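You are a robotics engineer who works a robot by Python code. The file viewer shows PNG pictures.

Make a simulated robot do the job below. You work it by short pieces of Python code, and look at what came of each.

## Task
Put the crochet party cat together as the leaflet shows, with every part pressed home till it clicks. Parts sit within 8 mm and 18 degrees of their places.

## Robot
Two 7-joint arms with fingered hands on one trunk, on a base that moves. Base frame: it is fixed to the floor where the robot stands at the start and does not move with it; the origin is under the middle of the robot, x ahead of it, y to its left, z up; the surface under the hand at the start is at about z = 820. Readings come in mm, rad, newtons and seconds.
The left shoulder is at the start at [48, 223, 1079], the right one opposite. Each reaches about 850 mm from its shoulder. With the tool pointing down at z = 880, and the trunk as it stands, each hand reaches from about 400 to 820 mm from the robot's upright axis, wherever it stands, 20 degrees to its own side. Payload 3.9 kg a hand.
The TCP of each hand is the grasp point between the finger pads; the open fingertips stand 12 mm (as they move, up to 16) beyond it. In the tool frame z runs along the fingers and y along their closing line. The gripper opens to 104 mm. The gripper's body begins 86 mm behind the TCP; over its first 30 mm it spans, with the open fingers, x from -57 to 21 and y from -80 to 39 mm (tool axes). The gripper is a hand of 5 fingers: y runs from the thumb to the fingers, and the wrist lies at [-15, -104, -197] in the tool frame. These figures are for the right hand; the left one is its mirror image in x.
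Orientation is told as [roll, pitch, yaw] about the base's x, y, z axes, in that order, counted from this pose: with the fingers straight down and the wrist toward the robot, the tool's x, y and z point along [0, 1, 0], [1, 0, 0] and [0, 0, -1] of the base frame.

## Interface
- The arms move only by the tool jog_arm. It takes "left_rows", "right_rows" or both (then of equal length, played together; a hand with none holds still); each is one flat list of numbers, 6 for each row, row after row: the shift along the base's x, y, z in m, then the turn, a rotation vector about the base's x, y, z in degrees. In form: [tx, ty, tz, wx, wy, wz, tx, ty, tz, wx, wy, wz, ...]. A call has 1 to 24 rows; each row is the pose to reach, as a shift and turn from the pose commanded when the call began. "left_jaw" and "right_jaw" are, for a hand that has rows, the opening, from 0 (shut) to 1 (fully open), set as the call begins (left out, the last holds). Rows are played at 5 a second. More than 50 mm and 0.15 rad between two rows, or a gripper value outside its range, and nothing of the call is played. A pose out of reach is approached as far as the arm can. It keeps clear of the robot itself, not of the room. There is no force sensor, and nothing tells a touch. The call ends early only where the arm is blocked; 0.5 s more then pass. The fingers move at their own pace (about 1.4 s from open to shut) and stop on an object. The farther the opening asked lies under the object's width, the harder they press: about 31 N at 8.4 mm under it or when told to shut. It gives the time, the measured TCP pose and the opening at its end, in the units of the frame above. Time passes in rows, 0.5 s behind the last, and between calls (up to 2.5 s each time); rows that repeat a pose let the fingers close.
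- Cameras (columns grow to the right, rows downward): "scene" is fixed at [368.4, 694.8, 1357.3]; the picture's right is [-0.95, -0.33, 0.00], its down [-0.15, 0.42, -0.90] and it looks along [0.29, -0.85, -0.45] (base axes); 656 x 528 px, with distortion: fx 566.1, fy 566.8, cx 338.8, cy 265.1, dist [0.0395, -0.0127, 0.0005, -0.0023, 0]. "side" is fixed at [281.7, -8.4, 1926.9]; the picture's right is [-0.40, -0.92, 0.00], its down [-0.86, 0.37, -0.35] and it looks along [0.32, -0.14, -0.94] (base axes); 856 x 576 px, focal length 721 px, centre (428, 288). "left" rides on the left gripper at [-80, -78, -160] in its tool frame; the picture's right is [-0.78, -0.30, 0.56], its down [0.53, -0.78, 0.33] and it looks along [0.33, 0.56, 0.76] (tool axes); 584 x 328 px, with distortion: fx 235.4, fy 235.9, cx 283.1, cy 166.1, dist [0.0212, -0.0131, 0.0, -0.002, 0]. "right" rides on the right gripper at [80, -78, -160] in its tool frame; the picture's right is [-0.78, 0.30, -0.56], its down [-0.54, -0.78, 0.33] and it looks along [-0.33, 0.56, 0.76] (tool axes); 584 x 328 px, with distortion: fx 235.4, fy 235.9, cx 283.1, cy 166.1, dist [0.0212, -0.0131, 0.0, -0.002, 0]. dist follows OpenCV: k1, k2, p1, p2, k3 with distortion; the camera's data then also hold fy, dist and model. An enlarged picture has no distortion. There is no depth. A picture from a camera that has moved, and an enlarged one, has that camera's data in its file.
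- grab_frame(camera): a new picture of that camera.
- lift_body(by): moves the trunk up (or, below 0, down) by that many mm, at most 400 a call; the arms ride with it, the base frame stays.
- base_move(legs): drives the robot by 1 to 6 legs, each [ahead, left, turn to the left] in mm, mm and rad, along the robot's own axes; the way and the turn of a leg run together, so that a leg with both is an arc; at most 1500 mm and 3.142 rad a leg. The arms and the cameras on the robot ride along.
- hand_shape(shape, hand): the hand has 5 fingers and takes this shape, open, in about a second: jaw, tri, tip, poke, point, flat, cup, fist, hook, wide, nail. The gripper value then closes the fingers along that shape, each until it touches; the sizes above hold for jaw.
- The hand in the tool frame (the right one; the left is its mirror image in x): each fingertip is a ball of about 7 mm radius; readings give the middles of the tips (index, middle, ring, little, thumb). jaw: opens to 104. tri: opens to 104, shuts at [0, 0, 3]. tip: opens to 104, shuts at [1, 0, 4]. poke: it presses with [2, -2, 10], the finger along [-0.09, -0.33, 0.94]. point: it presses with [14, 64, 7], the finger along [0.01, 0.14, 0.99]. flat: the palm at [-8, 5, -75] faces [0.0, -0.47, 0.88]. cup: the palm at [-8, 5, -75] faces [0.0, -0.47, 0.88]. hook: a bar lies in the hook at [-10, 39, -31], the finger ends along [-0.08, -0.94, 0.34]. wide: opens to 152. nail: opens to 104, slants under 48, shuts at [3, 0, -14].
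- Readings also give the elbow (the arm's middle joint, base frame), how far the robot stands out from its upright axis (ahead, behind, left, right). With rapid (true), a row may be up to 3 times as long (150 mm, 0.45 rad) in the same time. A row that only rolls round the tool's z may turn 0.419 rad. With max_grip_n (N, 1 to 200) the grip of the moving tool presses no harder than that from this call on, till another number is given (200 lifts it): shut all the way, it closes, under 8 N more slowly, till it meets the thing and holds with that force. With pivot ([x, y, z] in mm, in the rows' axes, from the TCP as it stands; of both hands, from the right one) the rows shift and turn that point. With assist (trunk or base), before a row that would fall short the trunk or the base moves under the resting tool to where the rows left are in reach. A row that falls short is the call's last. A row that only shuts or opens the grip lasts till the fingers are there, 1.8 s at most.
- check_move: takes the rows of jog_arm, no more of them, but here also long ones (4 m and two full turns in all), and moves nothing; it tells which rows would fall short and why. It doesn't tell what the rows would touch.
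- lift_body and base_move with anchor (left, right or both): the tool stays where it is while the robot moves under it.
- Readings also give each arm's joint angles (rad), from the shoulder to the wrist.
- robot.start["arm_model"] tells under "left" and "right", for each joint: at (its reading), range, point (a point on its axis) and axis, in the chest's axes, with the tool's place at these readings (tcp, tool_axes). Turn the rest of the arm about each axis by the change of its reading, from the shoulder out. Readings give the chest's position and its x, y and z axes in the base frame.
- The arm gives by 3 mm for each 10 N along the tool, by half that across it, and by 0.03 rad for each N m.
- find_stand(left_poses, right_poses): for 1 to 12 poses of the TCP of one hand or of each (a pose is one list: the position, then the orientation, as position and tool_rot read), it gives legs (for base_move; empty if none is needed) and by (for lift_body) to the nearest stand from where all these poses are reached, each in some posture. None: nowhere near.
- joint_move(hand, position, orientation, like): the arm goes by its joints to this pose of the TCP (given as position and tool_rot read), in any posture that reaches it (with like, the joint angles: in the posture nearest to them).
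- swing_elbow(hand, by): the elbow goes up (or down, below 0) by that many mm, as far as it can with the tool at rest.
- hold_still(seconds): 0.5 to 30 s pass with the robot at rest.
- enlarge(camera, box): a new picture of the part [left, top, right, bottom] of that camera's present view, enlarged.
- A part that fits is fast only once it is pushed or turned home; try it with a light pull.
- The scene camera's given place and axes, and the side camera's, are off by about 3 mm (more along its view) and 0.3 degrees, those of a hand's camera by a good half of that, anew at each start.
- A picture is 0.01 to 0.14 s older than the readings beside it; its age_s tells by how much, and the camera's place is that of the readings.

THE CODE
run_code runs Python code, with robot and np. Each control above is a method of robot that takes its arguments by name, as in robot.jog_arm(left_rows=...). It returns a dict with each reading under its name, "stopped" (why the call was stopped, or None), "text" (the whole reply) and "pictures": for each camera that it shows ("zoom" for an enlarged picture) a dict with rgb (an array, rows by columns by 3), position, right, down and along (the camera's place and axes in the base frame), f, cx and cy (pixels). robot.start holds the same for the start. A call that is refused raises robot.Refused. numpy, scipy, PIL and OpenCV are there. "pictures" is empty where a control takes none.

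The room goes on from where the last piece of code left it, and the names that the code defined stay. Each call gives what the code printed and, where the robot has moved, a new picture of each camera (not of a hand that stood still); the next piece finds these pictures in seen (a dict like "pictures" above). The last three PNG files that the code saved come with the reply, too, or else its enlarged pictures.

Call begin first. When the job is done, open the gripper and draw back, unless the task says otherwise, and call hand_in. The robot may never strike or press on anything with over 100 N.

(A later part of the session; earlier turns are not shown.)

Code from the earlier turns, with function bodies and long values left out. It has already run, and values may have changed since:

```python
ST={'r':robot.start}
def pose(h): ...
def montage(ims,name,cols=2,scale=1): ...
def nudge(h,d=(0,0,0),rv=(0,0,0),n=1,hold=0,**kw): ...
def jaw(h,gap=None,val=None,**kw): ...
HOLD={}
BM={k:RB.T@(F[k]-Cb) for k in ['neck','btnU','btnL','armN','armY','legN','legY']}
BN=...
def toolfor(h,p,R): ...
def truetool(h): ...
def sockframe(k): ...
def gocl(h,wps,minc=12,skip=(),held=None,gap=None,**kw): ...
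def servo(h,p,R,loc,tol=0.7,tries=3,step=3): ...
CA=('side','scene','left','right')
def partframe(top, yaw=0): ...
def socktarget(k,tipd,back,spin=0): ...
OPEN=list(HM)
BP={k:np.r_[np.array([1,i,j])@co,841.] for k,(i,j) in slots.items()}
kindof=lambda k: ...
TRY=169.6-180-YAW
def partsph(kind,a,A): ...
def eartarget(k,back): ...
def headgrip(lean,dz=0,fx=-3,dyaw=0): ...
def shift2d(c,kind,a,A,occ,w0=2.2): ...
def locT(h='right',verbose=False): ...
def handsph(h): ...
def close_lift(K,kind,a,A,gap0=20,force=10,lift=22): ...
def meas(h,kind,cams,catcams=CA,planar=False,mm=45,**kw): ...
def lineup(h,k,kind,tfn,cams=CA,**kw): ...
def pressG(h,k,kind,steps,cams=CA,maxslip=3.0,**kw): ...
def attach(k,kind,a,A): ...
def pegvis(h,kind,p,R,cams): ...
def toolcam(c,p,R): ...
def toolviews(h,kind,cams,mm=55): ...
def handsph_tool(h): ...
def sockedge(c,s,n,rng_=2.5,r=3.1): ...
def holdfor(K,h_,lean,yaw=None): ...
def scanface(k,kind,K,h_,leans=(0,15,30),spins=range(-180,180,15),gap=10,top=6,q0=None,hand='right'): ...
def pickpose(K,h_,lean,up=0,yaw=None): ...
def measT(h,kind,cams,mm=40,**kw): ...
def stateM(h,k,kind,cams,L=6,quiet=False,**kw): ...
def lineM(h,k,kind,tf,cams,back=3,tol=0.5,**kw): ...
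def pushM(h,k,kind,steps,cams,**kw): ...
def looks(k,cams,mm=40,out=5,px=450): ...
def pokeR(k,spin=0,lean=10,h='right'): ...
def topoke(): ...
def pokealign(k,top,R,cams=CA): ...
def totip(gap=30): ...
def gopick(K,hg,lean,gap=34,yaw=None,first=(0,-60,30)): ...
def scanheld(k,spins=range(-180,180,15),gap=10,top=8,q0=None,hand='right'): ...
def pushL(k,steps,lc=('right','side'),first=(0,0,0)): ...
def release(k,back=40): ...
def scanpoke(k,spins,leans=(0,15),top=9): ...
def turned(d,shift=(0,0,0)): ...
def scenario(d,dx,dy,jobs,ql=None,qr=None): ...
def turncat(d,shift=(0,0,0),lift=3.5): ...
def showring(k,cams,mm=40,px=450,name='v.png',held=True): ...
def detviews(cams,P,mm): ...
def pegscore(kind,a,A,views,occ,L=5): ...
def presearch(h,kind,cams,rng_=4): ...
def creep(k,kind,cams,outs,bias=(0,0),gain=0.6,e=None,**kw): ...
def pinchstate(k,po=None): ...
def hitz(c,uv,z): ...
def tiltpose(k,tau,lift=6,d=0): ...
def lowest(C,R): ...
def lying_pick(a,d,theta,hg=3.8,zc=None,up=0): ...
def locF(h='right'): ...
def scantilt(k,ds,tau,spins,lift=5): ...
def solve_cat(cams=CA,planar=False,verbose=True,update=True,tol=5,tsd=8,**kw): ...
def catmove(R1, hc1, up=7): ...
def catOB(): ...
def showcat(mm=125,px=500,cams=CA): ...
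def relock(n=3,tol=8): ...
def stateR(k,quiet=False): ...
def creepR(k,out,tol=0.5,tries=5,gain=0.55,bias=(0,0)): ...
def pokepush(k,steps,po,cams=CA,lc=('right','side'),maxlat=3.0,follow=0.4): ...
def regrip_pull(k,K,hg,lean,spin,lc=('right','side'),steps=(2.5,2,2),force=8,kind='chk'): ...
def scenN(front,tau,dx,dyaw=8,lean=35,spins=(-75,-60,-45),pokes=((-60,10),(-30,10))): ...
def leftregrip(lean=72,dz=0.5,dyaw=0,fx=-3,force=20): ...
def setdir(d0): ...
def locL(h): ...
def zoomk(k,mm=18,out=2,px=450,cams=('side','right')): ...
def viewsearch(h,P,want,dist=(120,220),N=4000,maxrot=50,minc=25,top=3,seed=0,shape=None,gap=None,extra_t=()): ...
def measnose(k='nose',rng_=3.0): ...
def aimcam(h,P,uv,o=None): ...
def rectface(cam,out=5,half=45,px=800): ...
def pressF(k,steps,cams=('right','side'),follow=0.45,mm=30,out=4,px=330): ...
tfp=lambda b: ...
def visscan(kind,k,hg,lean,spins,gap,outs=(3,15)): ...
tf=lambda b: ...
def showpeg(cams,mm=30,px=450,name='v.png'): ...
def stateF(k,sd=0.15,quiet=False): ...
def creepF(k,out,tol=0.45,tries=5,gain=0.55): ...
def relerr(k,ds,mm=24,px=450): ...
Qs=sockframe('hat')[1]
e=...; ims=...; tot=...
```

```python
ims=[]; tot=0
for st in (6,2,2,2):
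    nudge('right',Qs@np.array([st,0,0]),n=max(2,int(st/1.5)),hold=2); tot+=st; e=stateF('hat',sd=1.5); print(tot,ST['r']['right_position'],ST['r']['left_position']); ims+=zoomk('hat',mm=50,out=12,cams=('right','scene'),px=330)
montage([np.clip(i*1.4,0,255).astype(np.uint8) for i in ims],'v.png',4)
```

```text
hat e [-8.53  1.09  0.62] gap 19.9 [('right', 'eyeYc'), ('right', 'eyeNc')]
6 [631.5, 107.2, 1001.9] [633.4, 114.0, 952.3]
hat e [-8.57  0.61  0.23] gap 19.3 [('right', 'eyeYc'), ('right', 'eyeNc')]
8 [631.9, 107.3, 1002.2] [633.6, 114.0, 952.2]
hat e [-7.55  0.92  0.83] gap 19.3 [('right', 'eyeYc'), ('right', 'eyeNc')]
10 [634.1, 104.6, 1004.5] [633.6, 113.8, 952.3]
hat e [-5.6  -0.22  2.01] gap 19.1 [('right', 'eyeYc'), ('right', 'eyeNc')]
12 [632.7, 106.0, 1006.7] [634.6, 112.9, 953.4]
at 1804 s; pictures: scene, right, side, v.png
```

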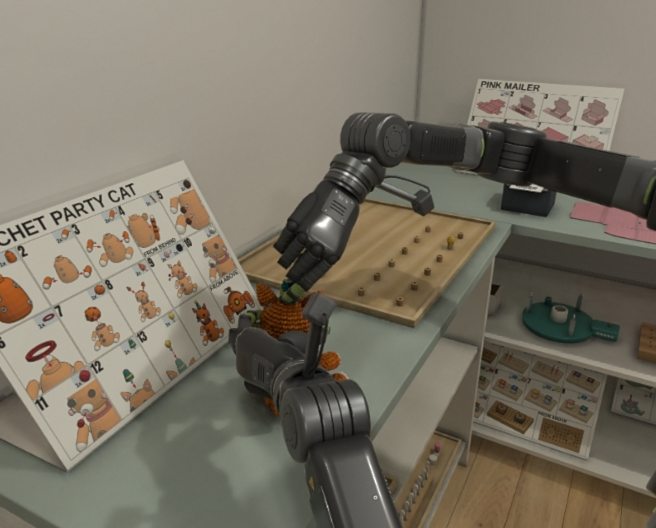

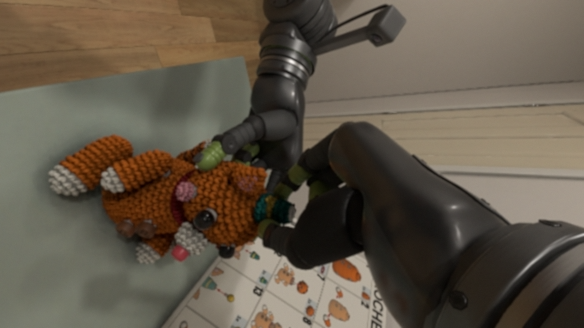

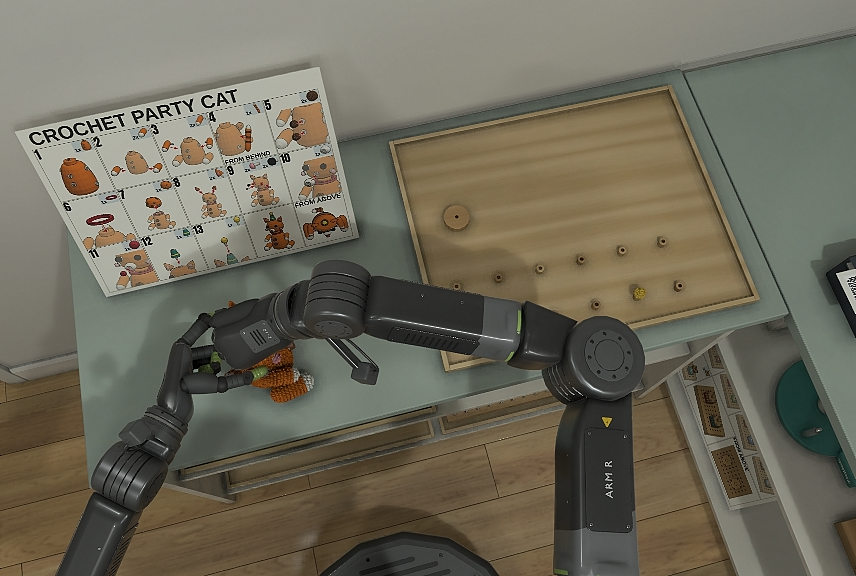

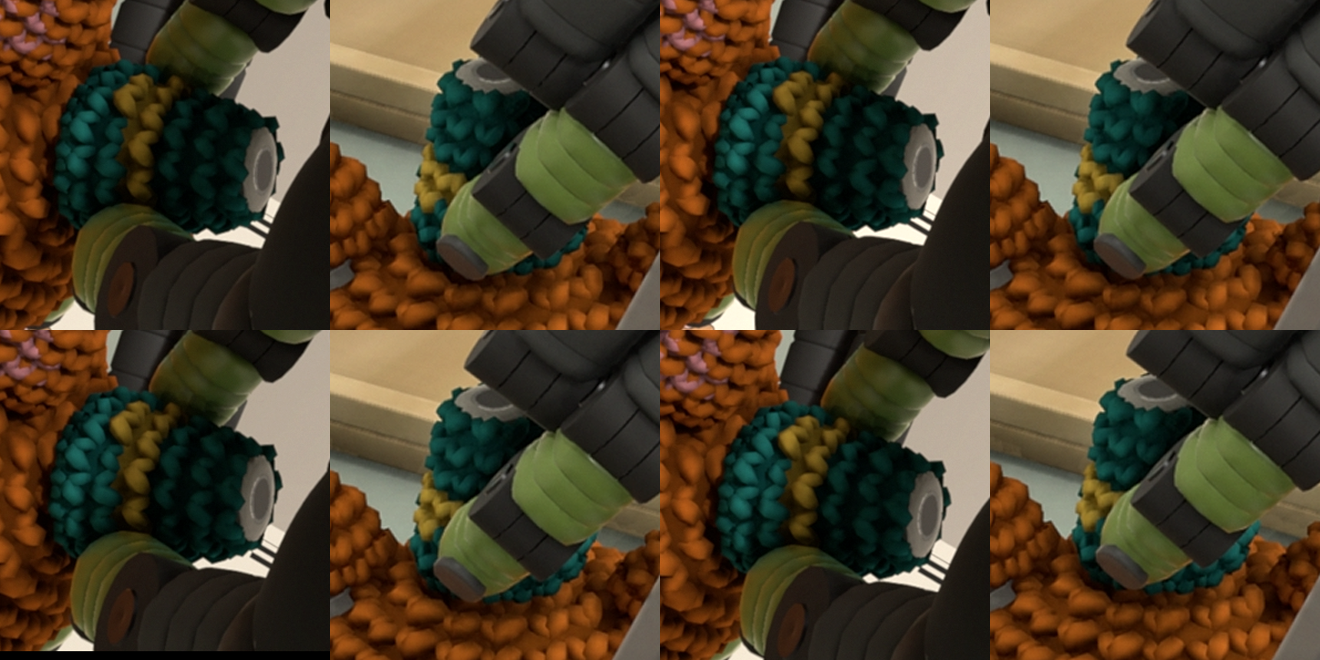

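```python
nudge('right',Qs@np.array([-4.5,0,0]),n=3,hold=2)
jaw('right',gap=27,max_grip_n=10); jaw('right',gap=36)
p0,Ra=pose('right')
nudge('right',(0,0,14),n=4); nudge('right',np.array([0,0,30.])-Ra[:,2]*20,n=4,hold=1)
attach('hat','hat',*socktarget('hat',9.3,-9.3,0))
BM['pom']=BM['hat']+np.array([0,0,28.2]); BN['pom']=np.array([0,0,1.]); OPEN.append('pom')
p0,Ra=pose('right'); gocl('right',[(p0+[0,-70,10],Ra)],minc=10)
solve_cat(CA); showring('pom',CA,mm=40,px=350,held=False); print(OPEN)
```

```text
right gap 23.3 [[-0.1, 21.0, 4.8], [-8.1, -2.4, -58.7], [-24.4, -4.9, -64.7], [-37.2, -5.8, -71.1], [0.1, -19.4, 2.4]]
right gap 34.4 [[0.4, 25.2, 4.9], [-8.1, -3.6, -47.2], [-24.9, -7.4, -56.5], [-35.6, -8.9, -61.3], [-0.2, -26.0, 3.4]]
clear [(43.1, 'body', 'itip', 0), (98.0, 'other', 'itip', 0), (235.6, 'table', 'itip', 0)]
right at [ 620.1   32.6 1071.1] err [2.1 1.  3.1] [0. 0. 0.] gap 34.5 q [ 1.77  0.55 -1.25  1.61  1.87 -1.09 -1.11]
obj 0 [631.44 108.09 821.62] yaw -85.0 tilt [ 0.83 -0.04] moved [-3.74  0.48  1.06] {'side': ['pom'], 'scene': ['pom'], 'left': ['pom'], 'right': ['eyeYc', 'eyeNc', 'pom']}
rms 0.04
['eyeYc', 'eyeNc', 'pom']
at 1812 s; pictures: scene, right, side, v.png
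```

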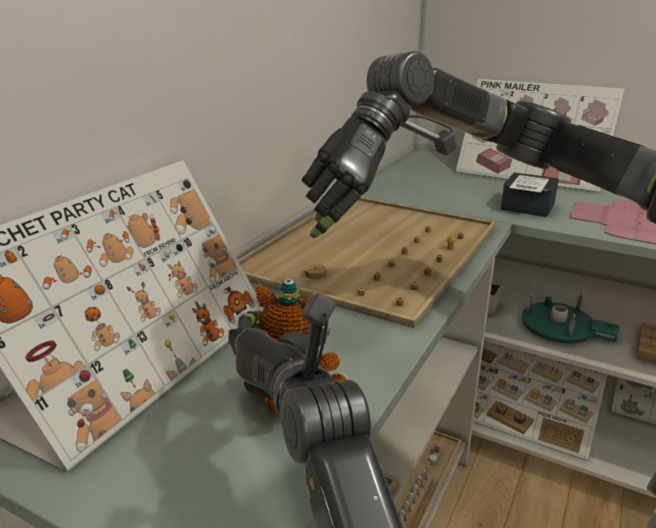

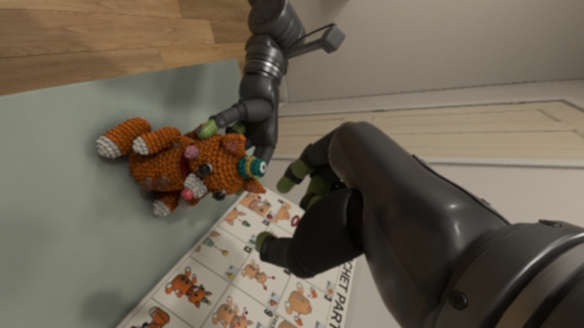

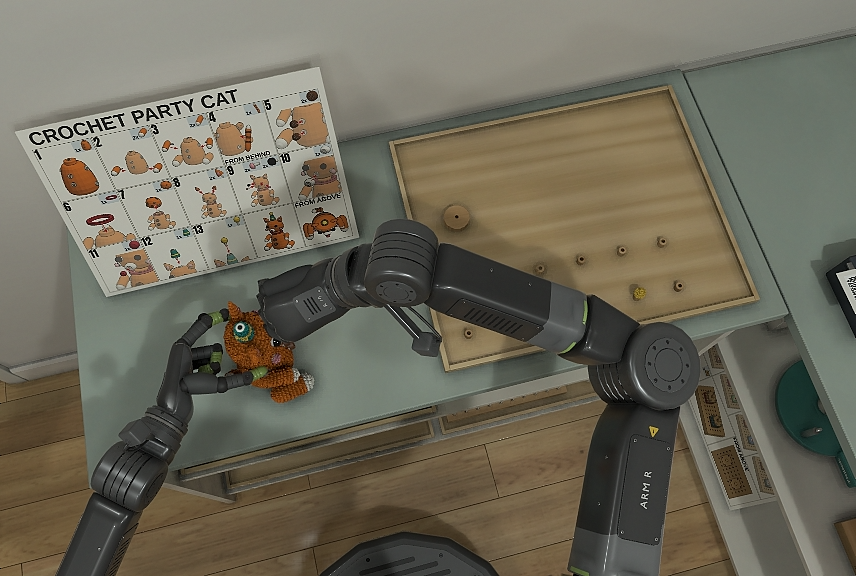

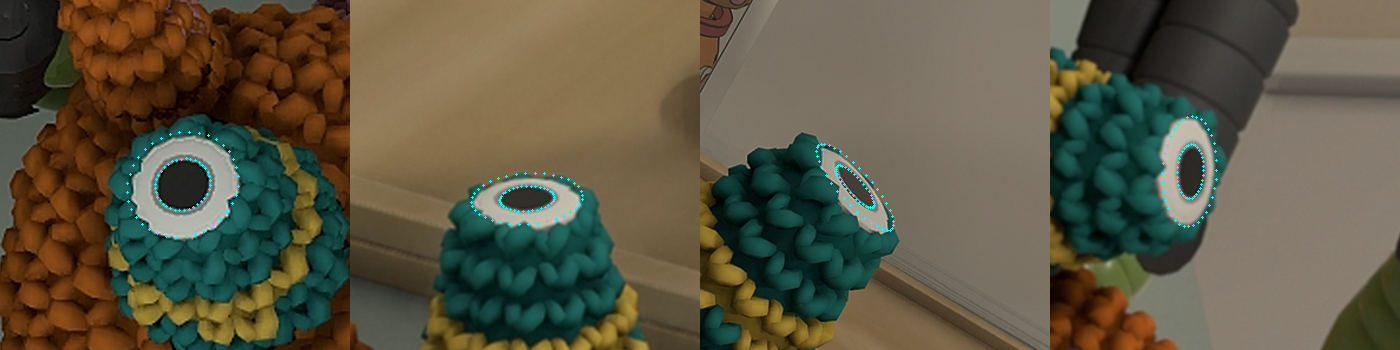

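```python
catOB()
K='pom'; KIND='pom'; hg=9.8; lean=33
HOLD['right']=holdfor('pom',hg,lean); scanheld('pom',(70,100,120),gap=15,q0=ST['r']['right_joint angles'])
gopick(K,hg,lean,gap=36,first=(0,-100,0))
```

```text
pom 70 0.72 (14.6, 'body', 'itip') other(open) 56.4 (179.0, 'body') [ 1.8  0.3 -1.4  1.7  1.3 -1.  -0.2] [ 0.51 -0.14 -0.85] {'side': -14.4, 'right': 2.6}
pom 100 0.74 (14.7, 'body', 'itip') other(open) 61.7 (187.4, 'body') [ 1.7  0.3 -1.2  1.5  1.7 -1.1 -1. ] [ 0.51  0.14 -0.85] {'side': -11.7, 'right': 2.6}
pom 120 0.65 (14.6, 'body', 'itip') other(open) 63.5 (187.4, 'body') [ 1.6  0.2 -1.1  1.3  1.9 -1.3 -1.5] [ 0.43  0.31 -0.84] {'side': -12.1, 'right': 2.6}
right gap 34.5 [[0.4, 25.2, 4.9], [-8.1, -3.6, -47.2], [-25.0, -7.0, -56.7], [-35.6, -8.9, -61.3], [-0.2, -26.0, 3.4]]
clear [(22.1, 'pom', 'itip', 31), (39.9, 'rim', 'ttip', 31), (46.2, 'tray', 'itip', 31)]
right at [ 500.4 -470.6  886.6] err [ 0.54  0.48 -2.53] [-0.16  0.09 -0.14] gap 34.5 q [ 1.48  1.41 -1.46  1.91  0.7  -1.21  0.52]
servo right err(tool) [-0.47  0.07  0.88]
at 1822 s; pictures: scene, right, side, b.png
```

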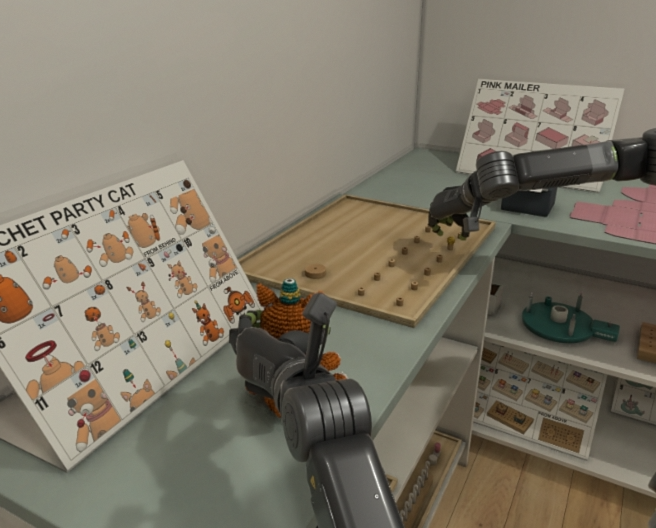

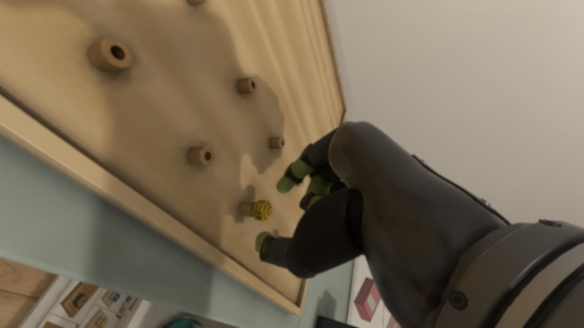

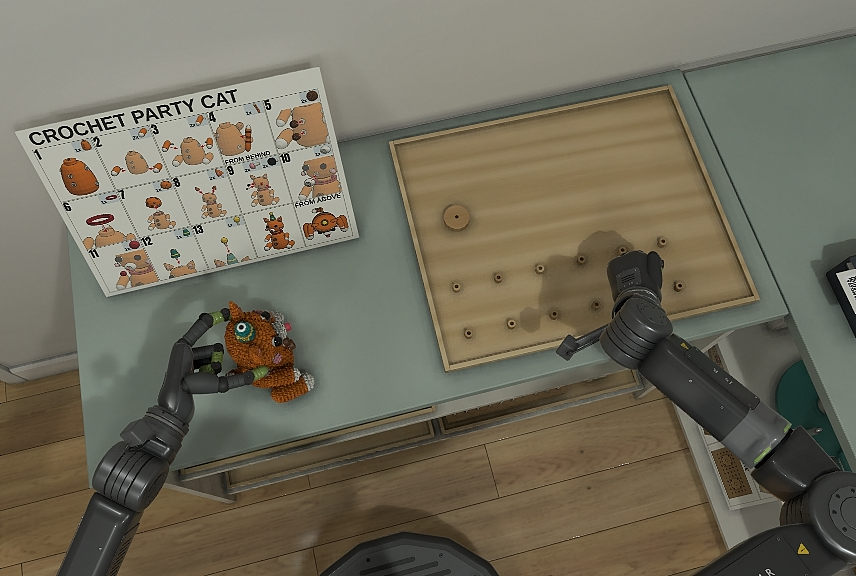

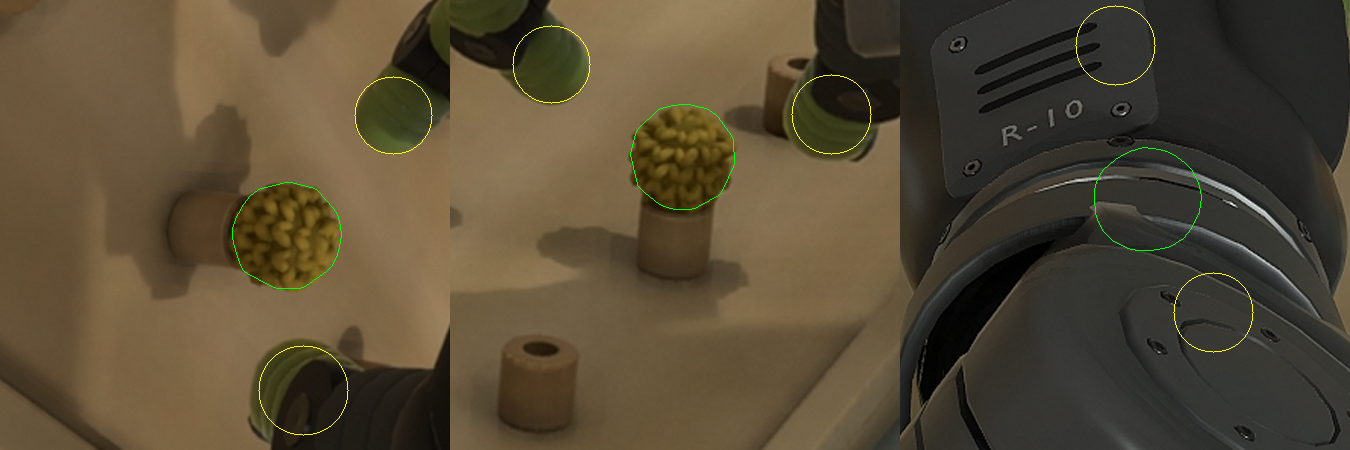

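```python
hg=8.8
servo('right',*pickpose(K,hg,lean,0),locT,tol=0.6)
close_lift(K,'pom',*partframe(BP[K],TRY),gap0=25,force=10)
```

```text
servo right err(tool) [ 0.81 -0.52  1.17]
right gap 24.7 [[0.0, 18.0, 2.5], [-8.9, -4.1, -47.3], [-25.0, -7.0, -56.7], [-35.6, -8.9, -61.3], [-0.2, -17.8, 3.2]]
right gap 16.2 [[1.6, 13.6, 4.0], [-8.4, -3.9, -51.9], [-25.2, -7.4, -60.0], [-34.9, -8.7, -65.5], [-0.7, -14.4, 2.9]]
right gap 14.5 [[1.2, 12.9, 3.6], [-8.0, -2.9, -58.3], [-25.3, -4.8, -63.0], [-36.0, -5.8, -69.2], [0.1, -14.3, 2.3]]
[ 5.31 -0.45 11.6 ] [ 0.54 -0.    0.84]
14.4
at 1830 s; pictures: scene, right, side, b.png
```

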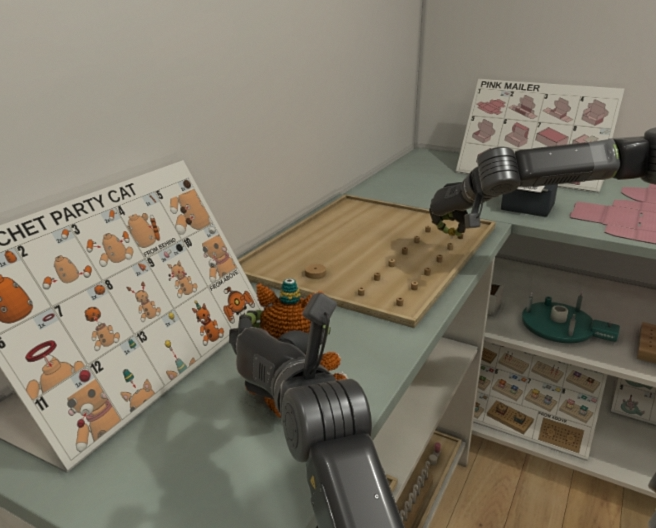

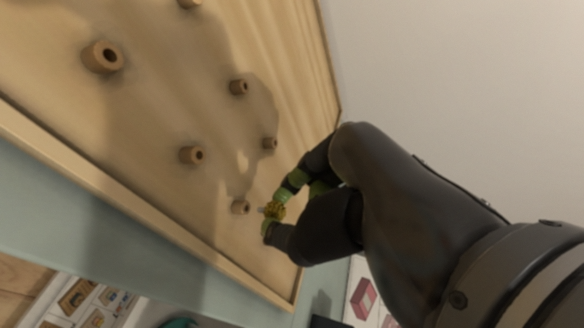

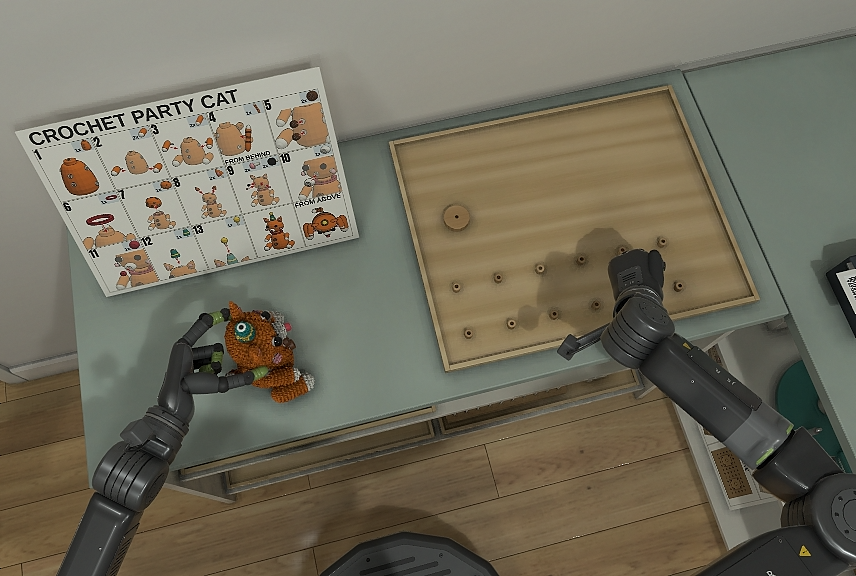

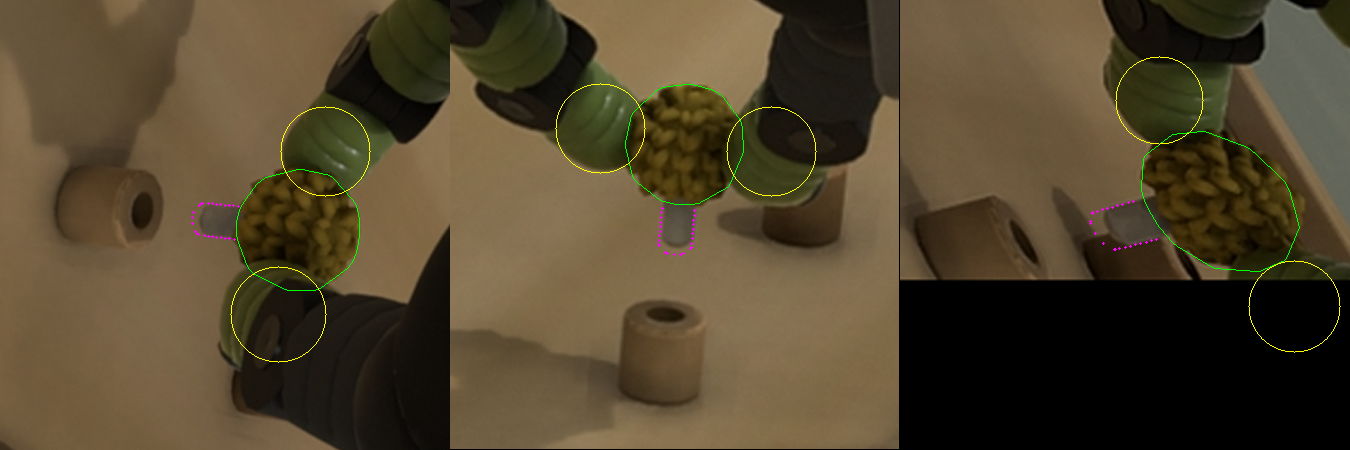

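```python
solve_cat(CA); catOB()
KS='pom'; SPIN=100; KIND='pom'
t,Q=HOLD['right']; HOLD['right']=(t-Q[:,1]*1.0,Q); heldsp=partsph('pom',t,Q)
tf=lambda b:socktarget(KS,9.3,b,SPIN)
p0,Ra=pose('right'); p1,R1=toolfor('right',*tf(50)); p2,R2=toolfor('right',*tf(20))
gocl('right',[(p0+[0,20,120],Ra),(p1+[0,-90,0],R1),(p1,R1),(p2,R2)],held=heldsp,minc=12)
solve_cat(CA); showpeg(('right','scene','left'))
```

```text
obj 0 [632.94 109.28 821.82] yaw -85.3 tilt [ 0.26 -0.85] moved [-0.39  1.27  0.22] {'side': ['eyeYc', 'eyeNc', 'pom'], 'scene': ['pom'], 'left': ['pom']}
rms 0.04
clear [(26.1, 'body', 'held', 38), (36.0, 'pom', 'held', 0), (49.3, 'tray', 'held', 0)]
right at [ 631.   104.2 1057.2] err [1.11 1.47 0.38] [ 0.03  0.35 -0.01] gap 14.4 q [ 1.76  0.35 -1.26  1.5   1.79 -1.08 -1.02]
obj 0 [632.79 111.18 821.69] yaw -84.5 tilt [ 0.5 -0.8] moved [-0.74  3.85 -0.12] {'side': ['eyeYc'], 'scene': ['pom'], 'left': ['pom'], 'right': ['eyeYc', 'eyeNc', 'pom']}
rms 0.03
at 1837 s; pictures: scene, right, side, v.png
```

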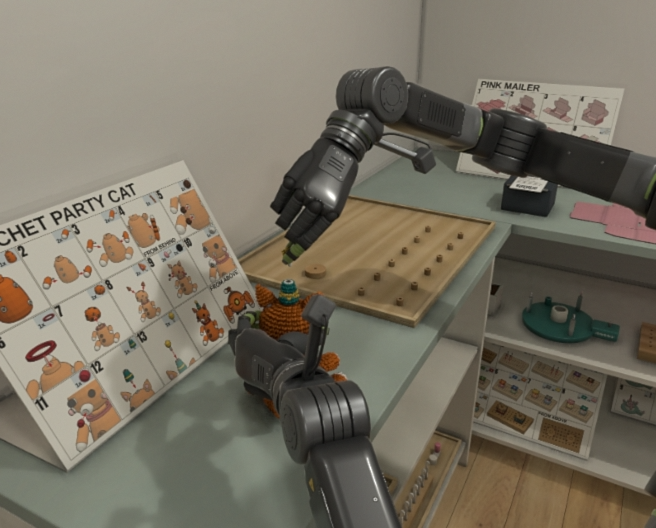

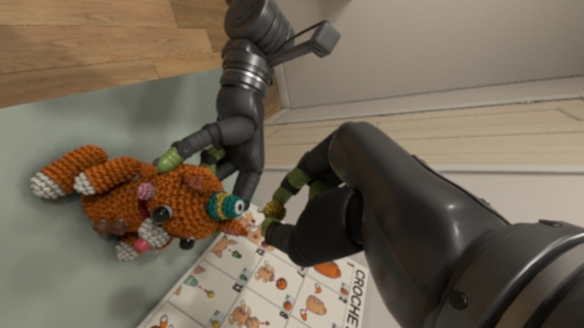

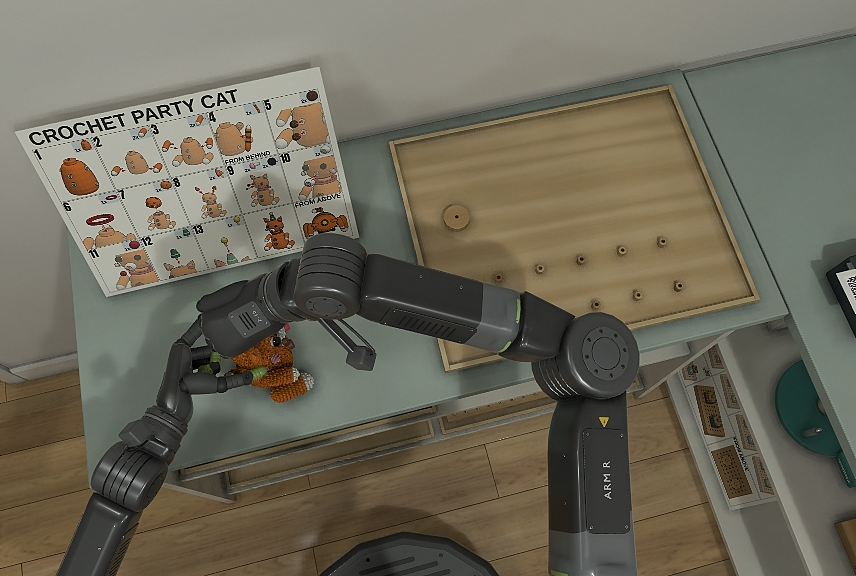

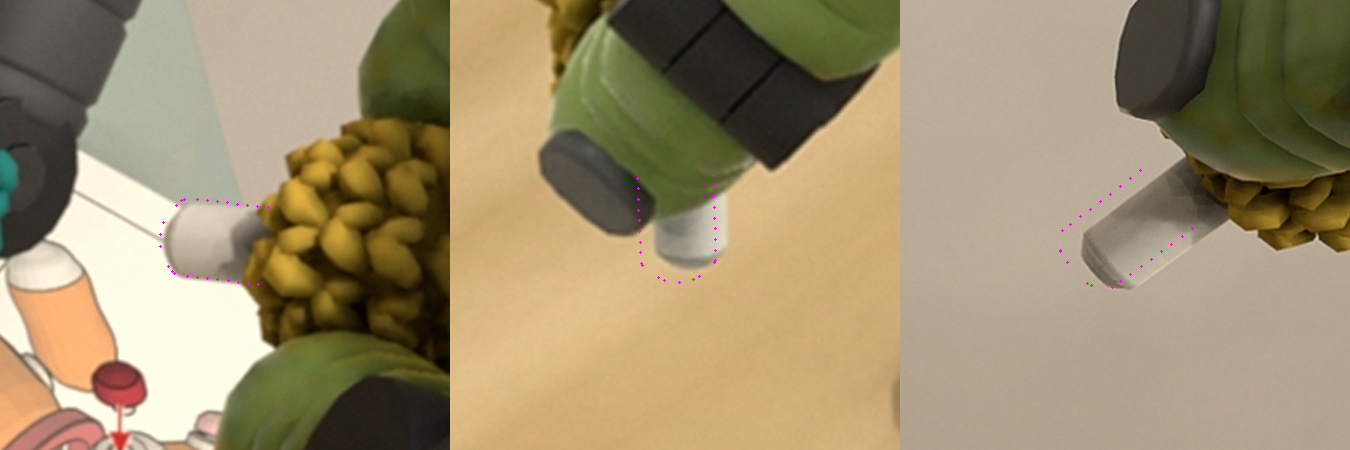

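```python
CA0=CA; CA=('scene','left','right')
solve_cat(CA); solve_cat(CA)
t,Q=HOLD['right']; p,R=truetool('right'); HOLD['right']=(t+R.T@np.array([-0.8,-0.3,0.7]),Q)
e,an=stateM('right','pom','pom',('right','scene','left'),ws=0.0,wd=10,catcams=CA)
showring('pom',('right','scene','left'),mm=55)
```

```text
obj 0 [633.25 109.44 821.  ] yaw -84.9 tilt [ 0.52 -0.62] moved [-0.67  0.08 -0.67] {'scene': ['pom'], 'left': ['pom'], 'right': ['eyeYc', 'eyeNc', 'pom']}
rms 0.02
obj 0 [633.57 110.23 820.99] yaw -84.4 tilt [ 0.42 -0.86] moved [-0.85  2.19  0.01] {'scene': ['pom'], 'left': ['pom'], 'right': ['eyeYc', 'eyeNc', 'pom']}
rms 0.05
pom out/side/up [21.17  2.28  2.26] ang [-1.09  0.22] | in hand: origin [ 4.91 -0.98  9.55] dir [ 0.54 -0.01  0.84] gap 14.4 | head [634.47 108.15 951.57]
at 1837 s; pictures: fit.png, v.png
```

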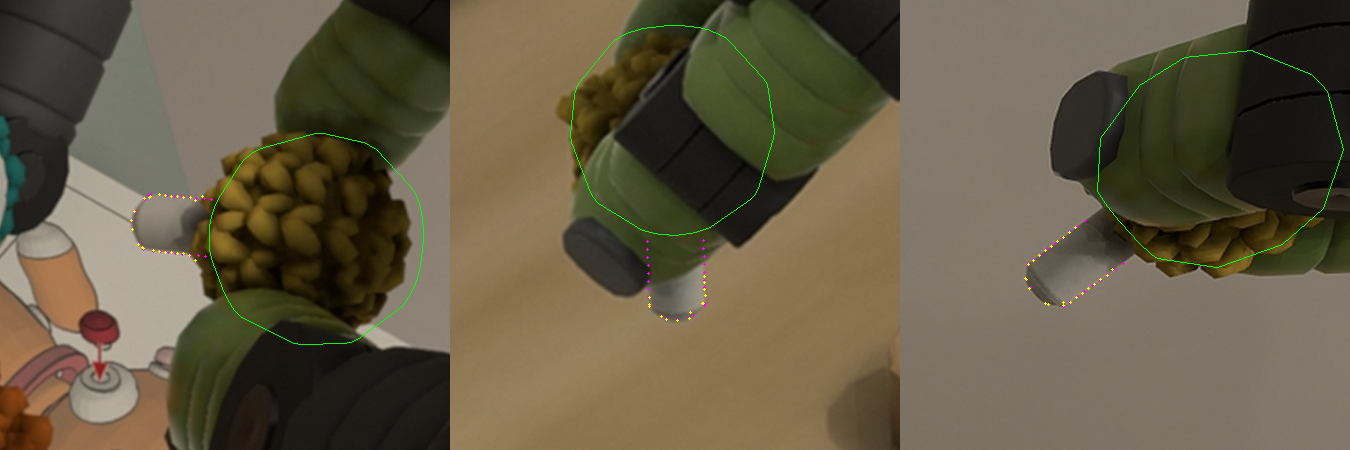

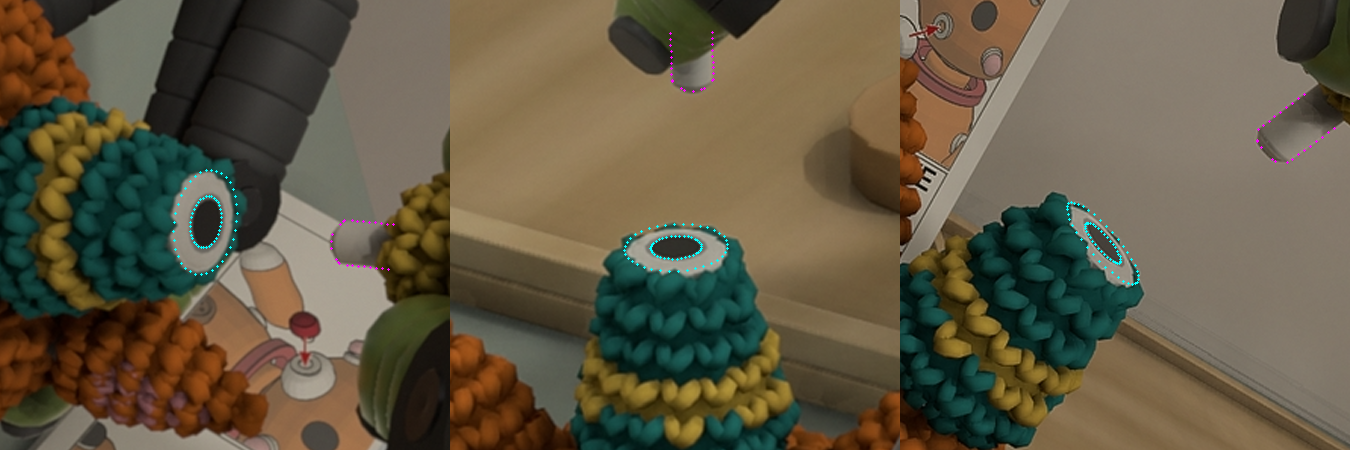

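```python
Qs=sockframe('pom')[1]
nudge('right',Qs@((np.array([10,0,0])-e)*[1,0.8,0.8]),n=4,hold=2)
e=creepR('pom',6.5)
e,an=stateM('right','pom','pom',('right','scene','left'),ws=0.0,wd=10,catcams=CA)
e=creepR('pom',3.5,tries=3); showring('pom',('right','scene','left'),mm=24); print([(c['name'],k_) for c,_,k_,_,_ in ST['obs']])
```

```text
pom e [10.6   0.72  1.02] ang [-1.19 -0.03] head [634.42 107.84 951.6 ] gap 14.4
pom e [7.9  0.54 0.15] ang [-1.28 -0.11] head [634.   108.61 952.16] gap 14.4
pom e [ 6.67  0.24 -0.24] ang [-1.32 -0.16] head [634.   108.43 952.13] gap 14.4
pom out/side/up [ 6.14 -0.17 -0.8 ] ang [ 0.03 -1.95] | in hand: origin [ 4.67 -0.9  10.28] dir [0.55 0.03 0.83] gap 14.4 | head [633.97 108.47 952.12]
pom e [ 6.13 -0.24 -0.8 ] ang [ 0.2  -1.88] head [634.14 108.57 952.12] gap 14.4
pom e [ 3.91  0.3  -0.22] ang [ 0.05 -1.51] head [634.64 107.96 951.5 ] gap 14.4
[('scene', 'pom'), ('left', 'pom'), ('right', 'eyeYc'), ('right', 'eyeNc'), ('right', 'pom')]
at 1841 s; pictures: scene, right, side, fit.png, v.png
```

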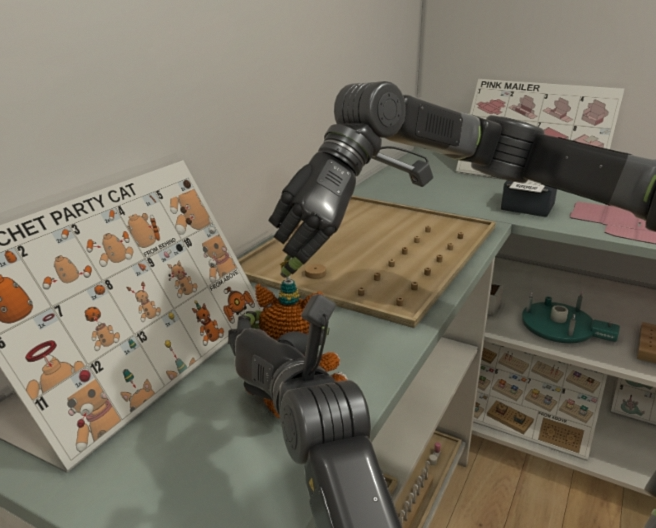

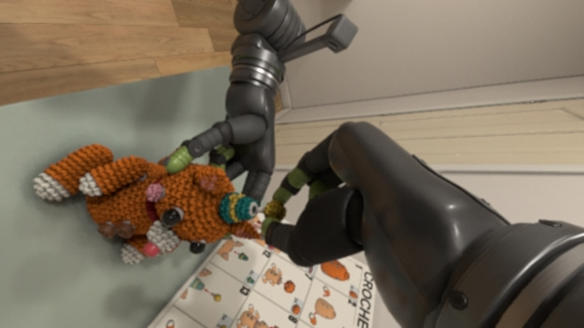

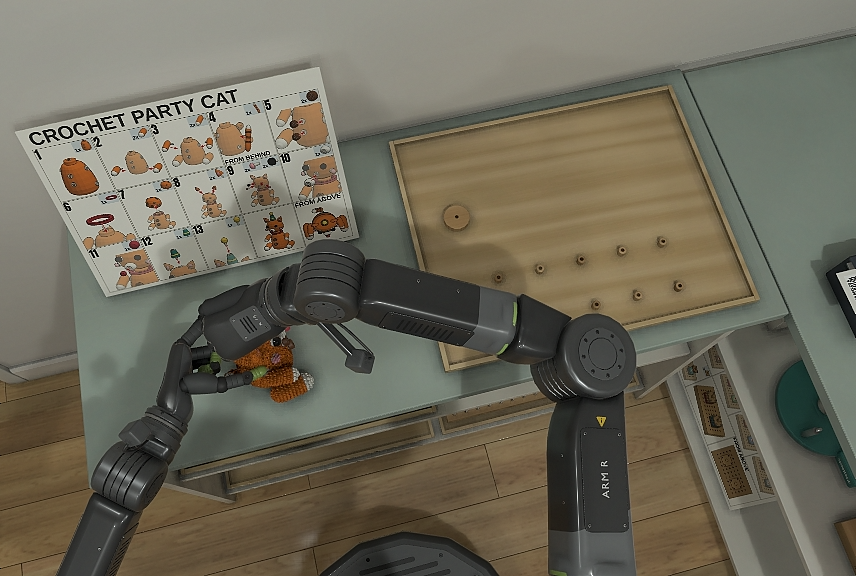

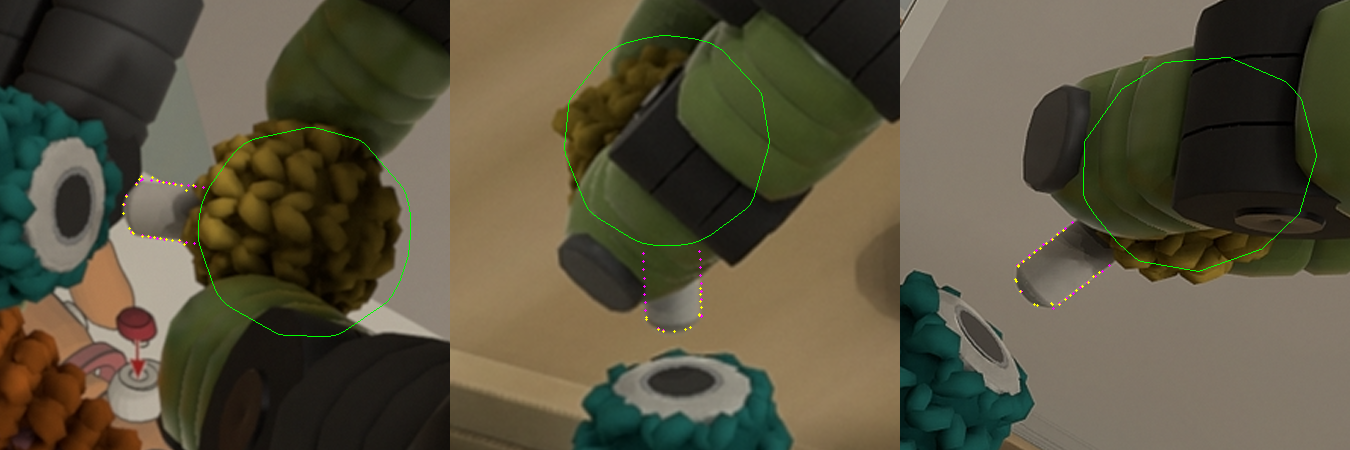

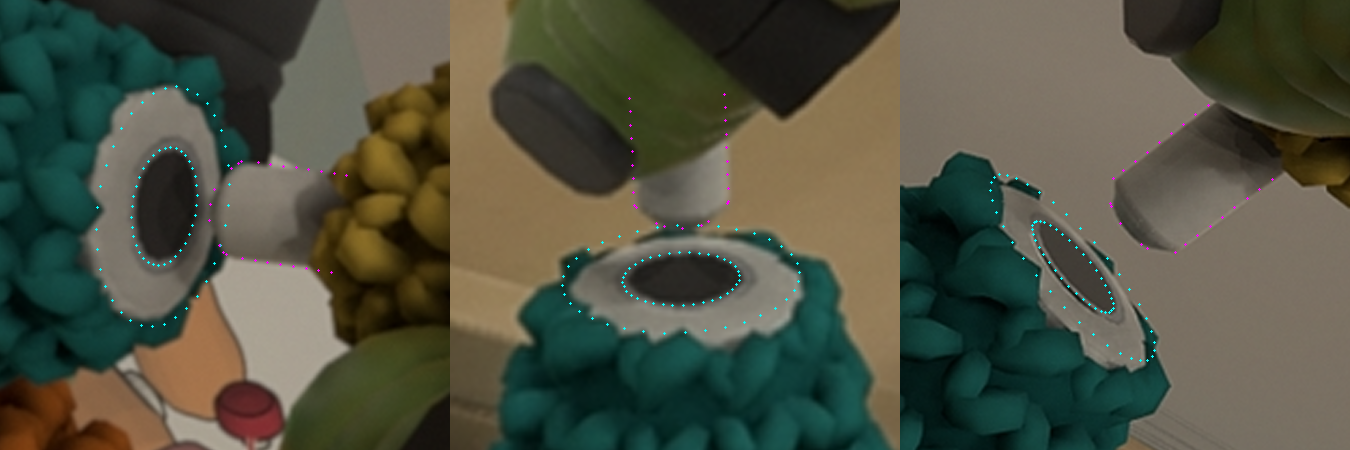

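```python
OPEN.remove('pom'); Qs=sockframe('pom')[1]; e=stateF('pom'); eb=e.copy(); ims=[]
for i,st in enumerate((2.6,2,2)):
    lat=np.array([0,eb[1]-0.2-e[1],eb[2]+0.1-e[2]])*0.5
    nudge('right',Qs@(np.array([-st,0,0])+lat),n=2,hold=2); e=stateF('pom'); ims+=zoomk('pom',mm=24,out=3,cams=('right','scene','left'),px=330)
montage([np.clip(i*1.3,0,255).astype(np.uint8) for i in ims],'v.png',3); print(ST['r']['right_fingertips'])
```

```text
pom e [ 4.15  0.52 -0.24] gap 14.4 [('right', 'eyeYc'), ('right', 'eyeNc')]
pom e [ 0.51 -0.1  -0.05] gap 14.4 [('right', 'eyeYc'), ('right', 'eyeNc')]
pom e [-1.35 -0.08  0.13] gap 14.4 [('right', 'eyeYc'), ('right', 'eyeNc')]
pom e [-2.85 -0.34 -0.34] gap 14.4 [('right', 'eyeYc'), ('right', 'eyeNc')]
[[1.2, 12.9, 3.6], [-8.0, -2.9, -58.3], [-25.0, -5.2, -65.1], [-37.0, -5.2, -71.2], [0.1, -14.3, 2.3]]
at 1844 s; pictures: scene, right, side, v.png
```

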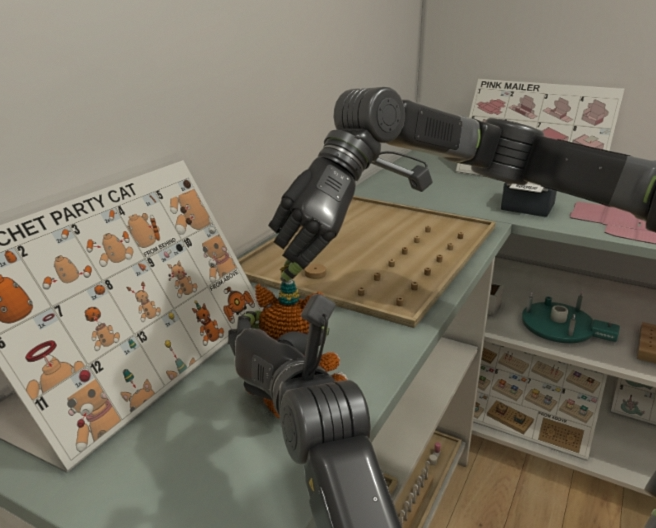

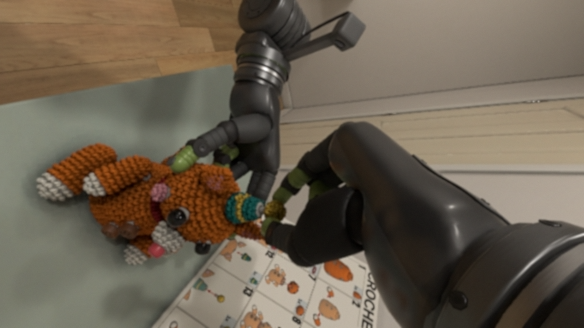

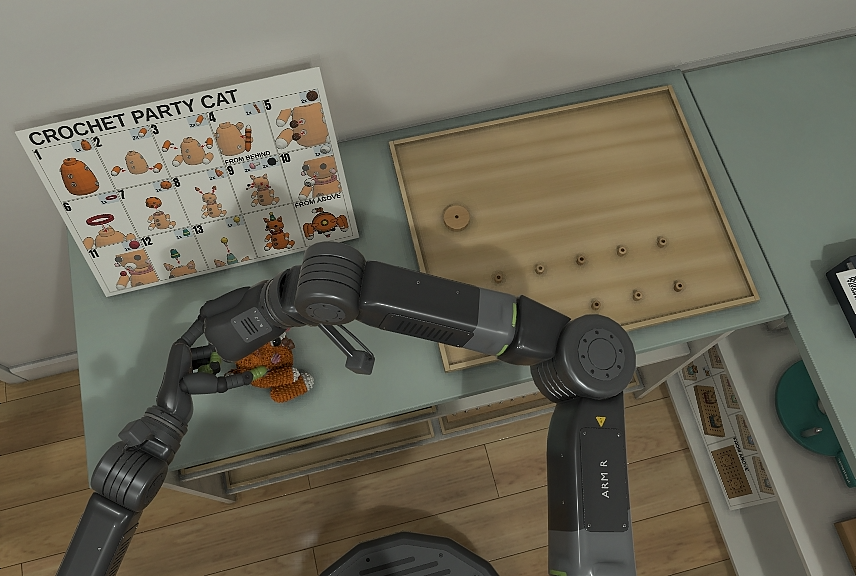

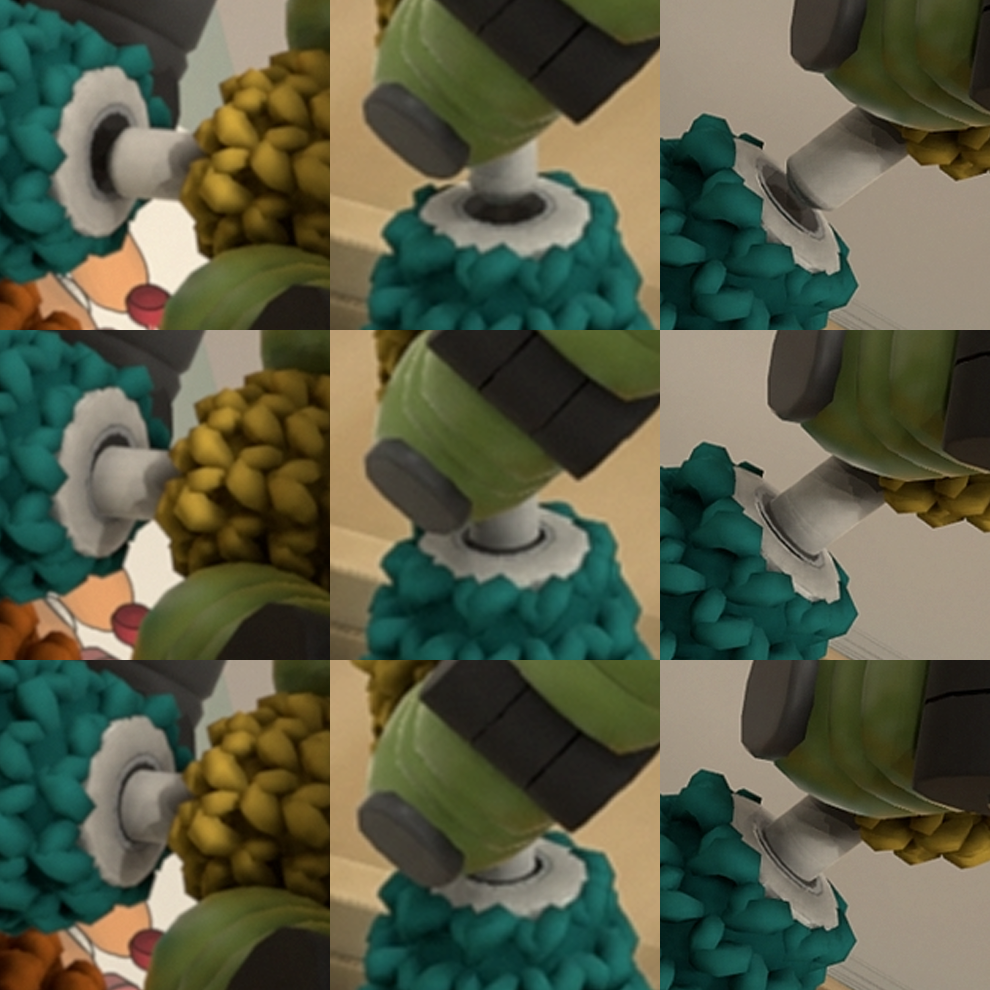

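```python
ims=[]
for i,st in enumerate((2,2,1.5)):
    lat=np.array([0,-e[1],-0.2-e[2]])*0.4
    nudge('right',Qs@(np.array([-st,0,0])+lat),n=2,hold=2); e=stateF('pom'); ims+=zoomk('pom',mm=36,out=6,cams=('right','scene','left'),px=330)
jaw('right',val=0,max_grip_n=14)
montage([np.clip(i*1.3,0,255).astype(np.uint8) for i in ims],'v.png',3)
```

```text
pom e [-5.5   0.61 -0.08] gap 14.1 [('right', 'eyeYc'), ('right', 'eyeNc')]
pom e [-6.39  0.52 -0.39] gap 14.1 [('right', 'eyeYc'), ('right', 'eyeNc')]
pom e [-7.78  0.66 -0.12] gap 15.0 [('right', 'eyeYc'), ('right', 'eyeNc')]
right gap 15.0 [[0.9, 12.8, 2.3], [-8.0, -2.9, -58.3], [-25.0, -5.2, -65.1], [-37.0, -5.2, -71.2], [1.2, -14.5, 3.0]]
at 1847 s; pictures: scene, right, side, v.png
```

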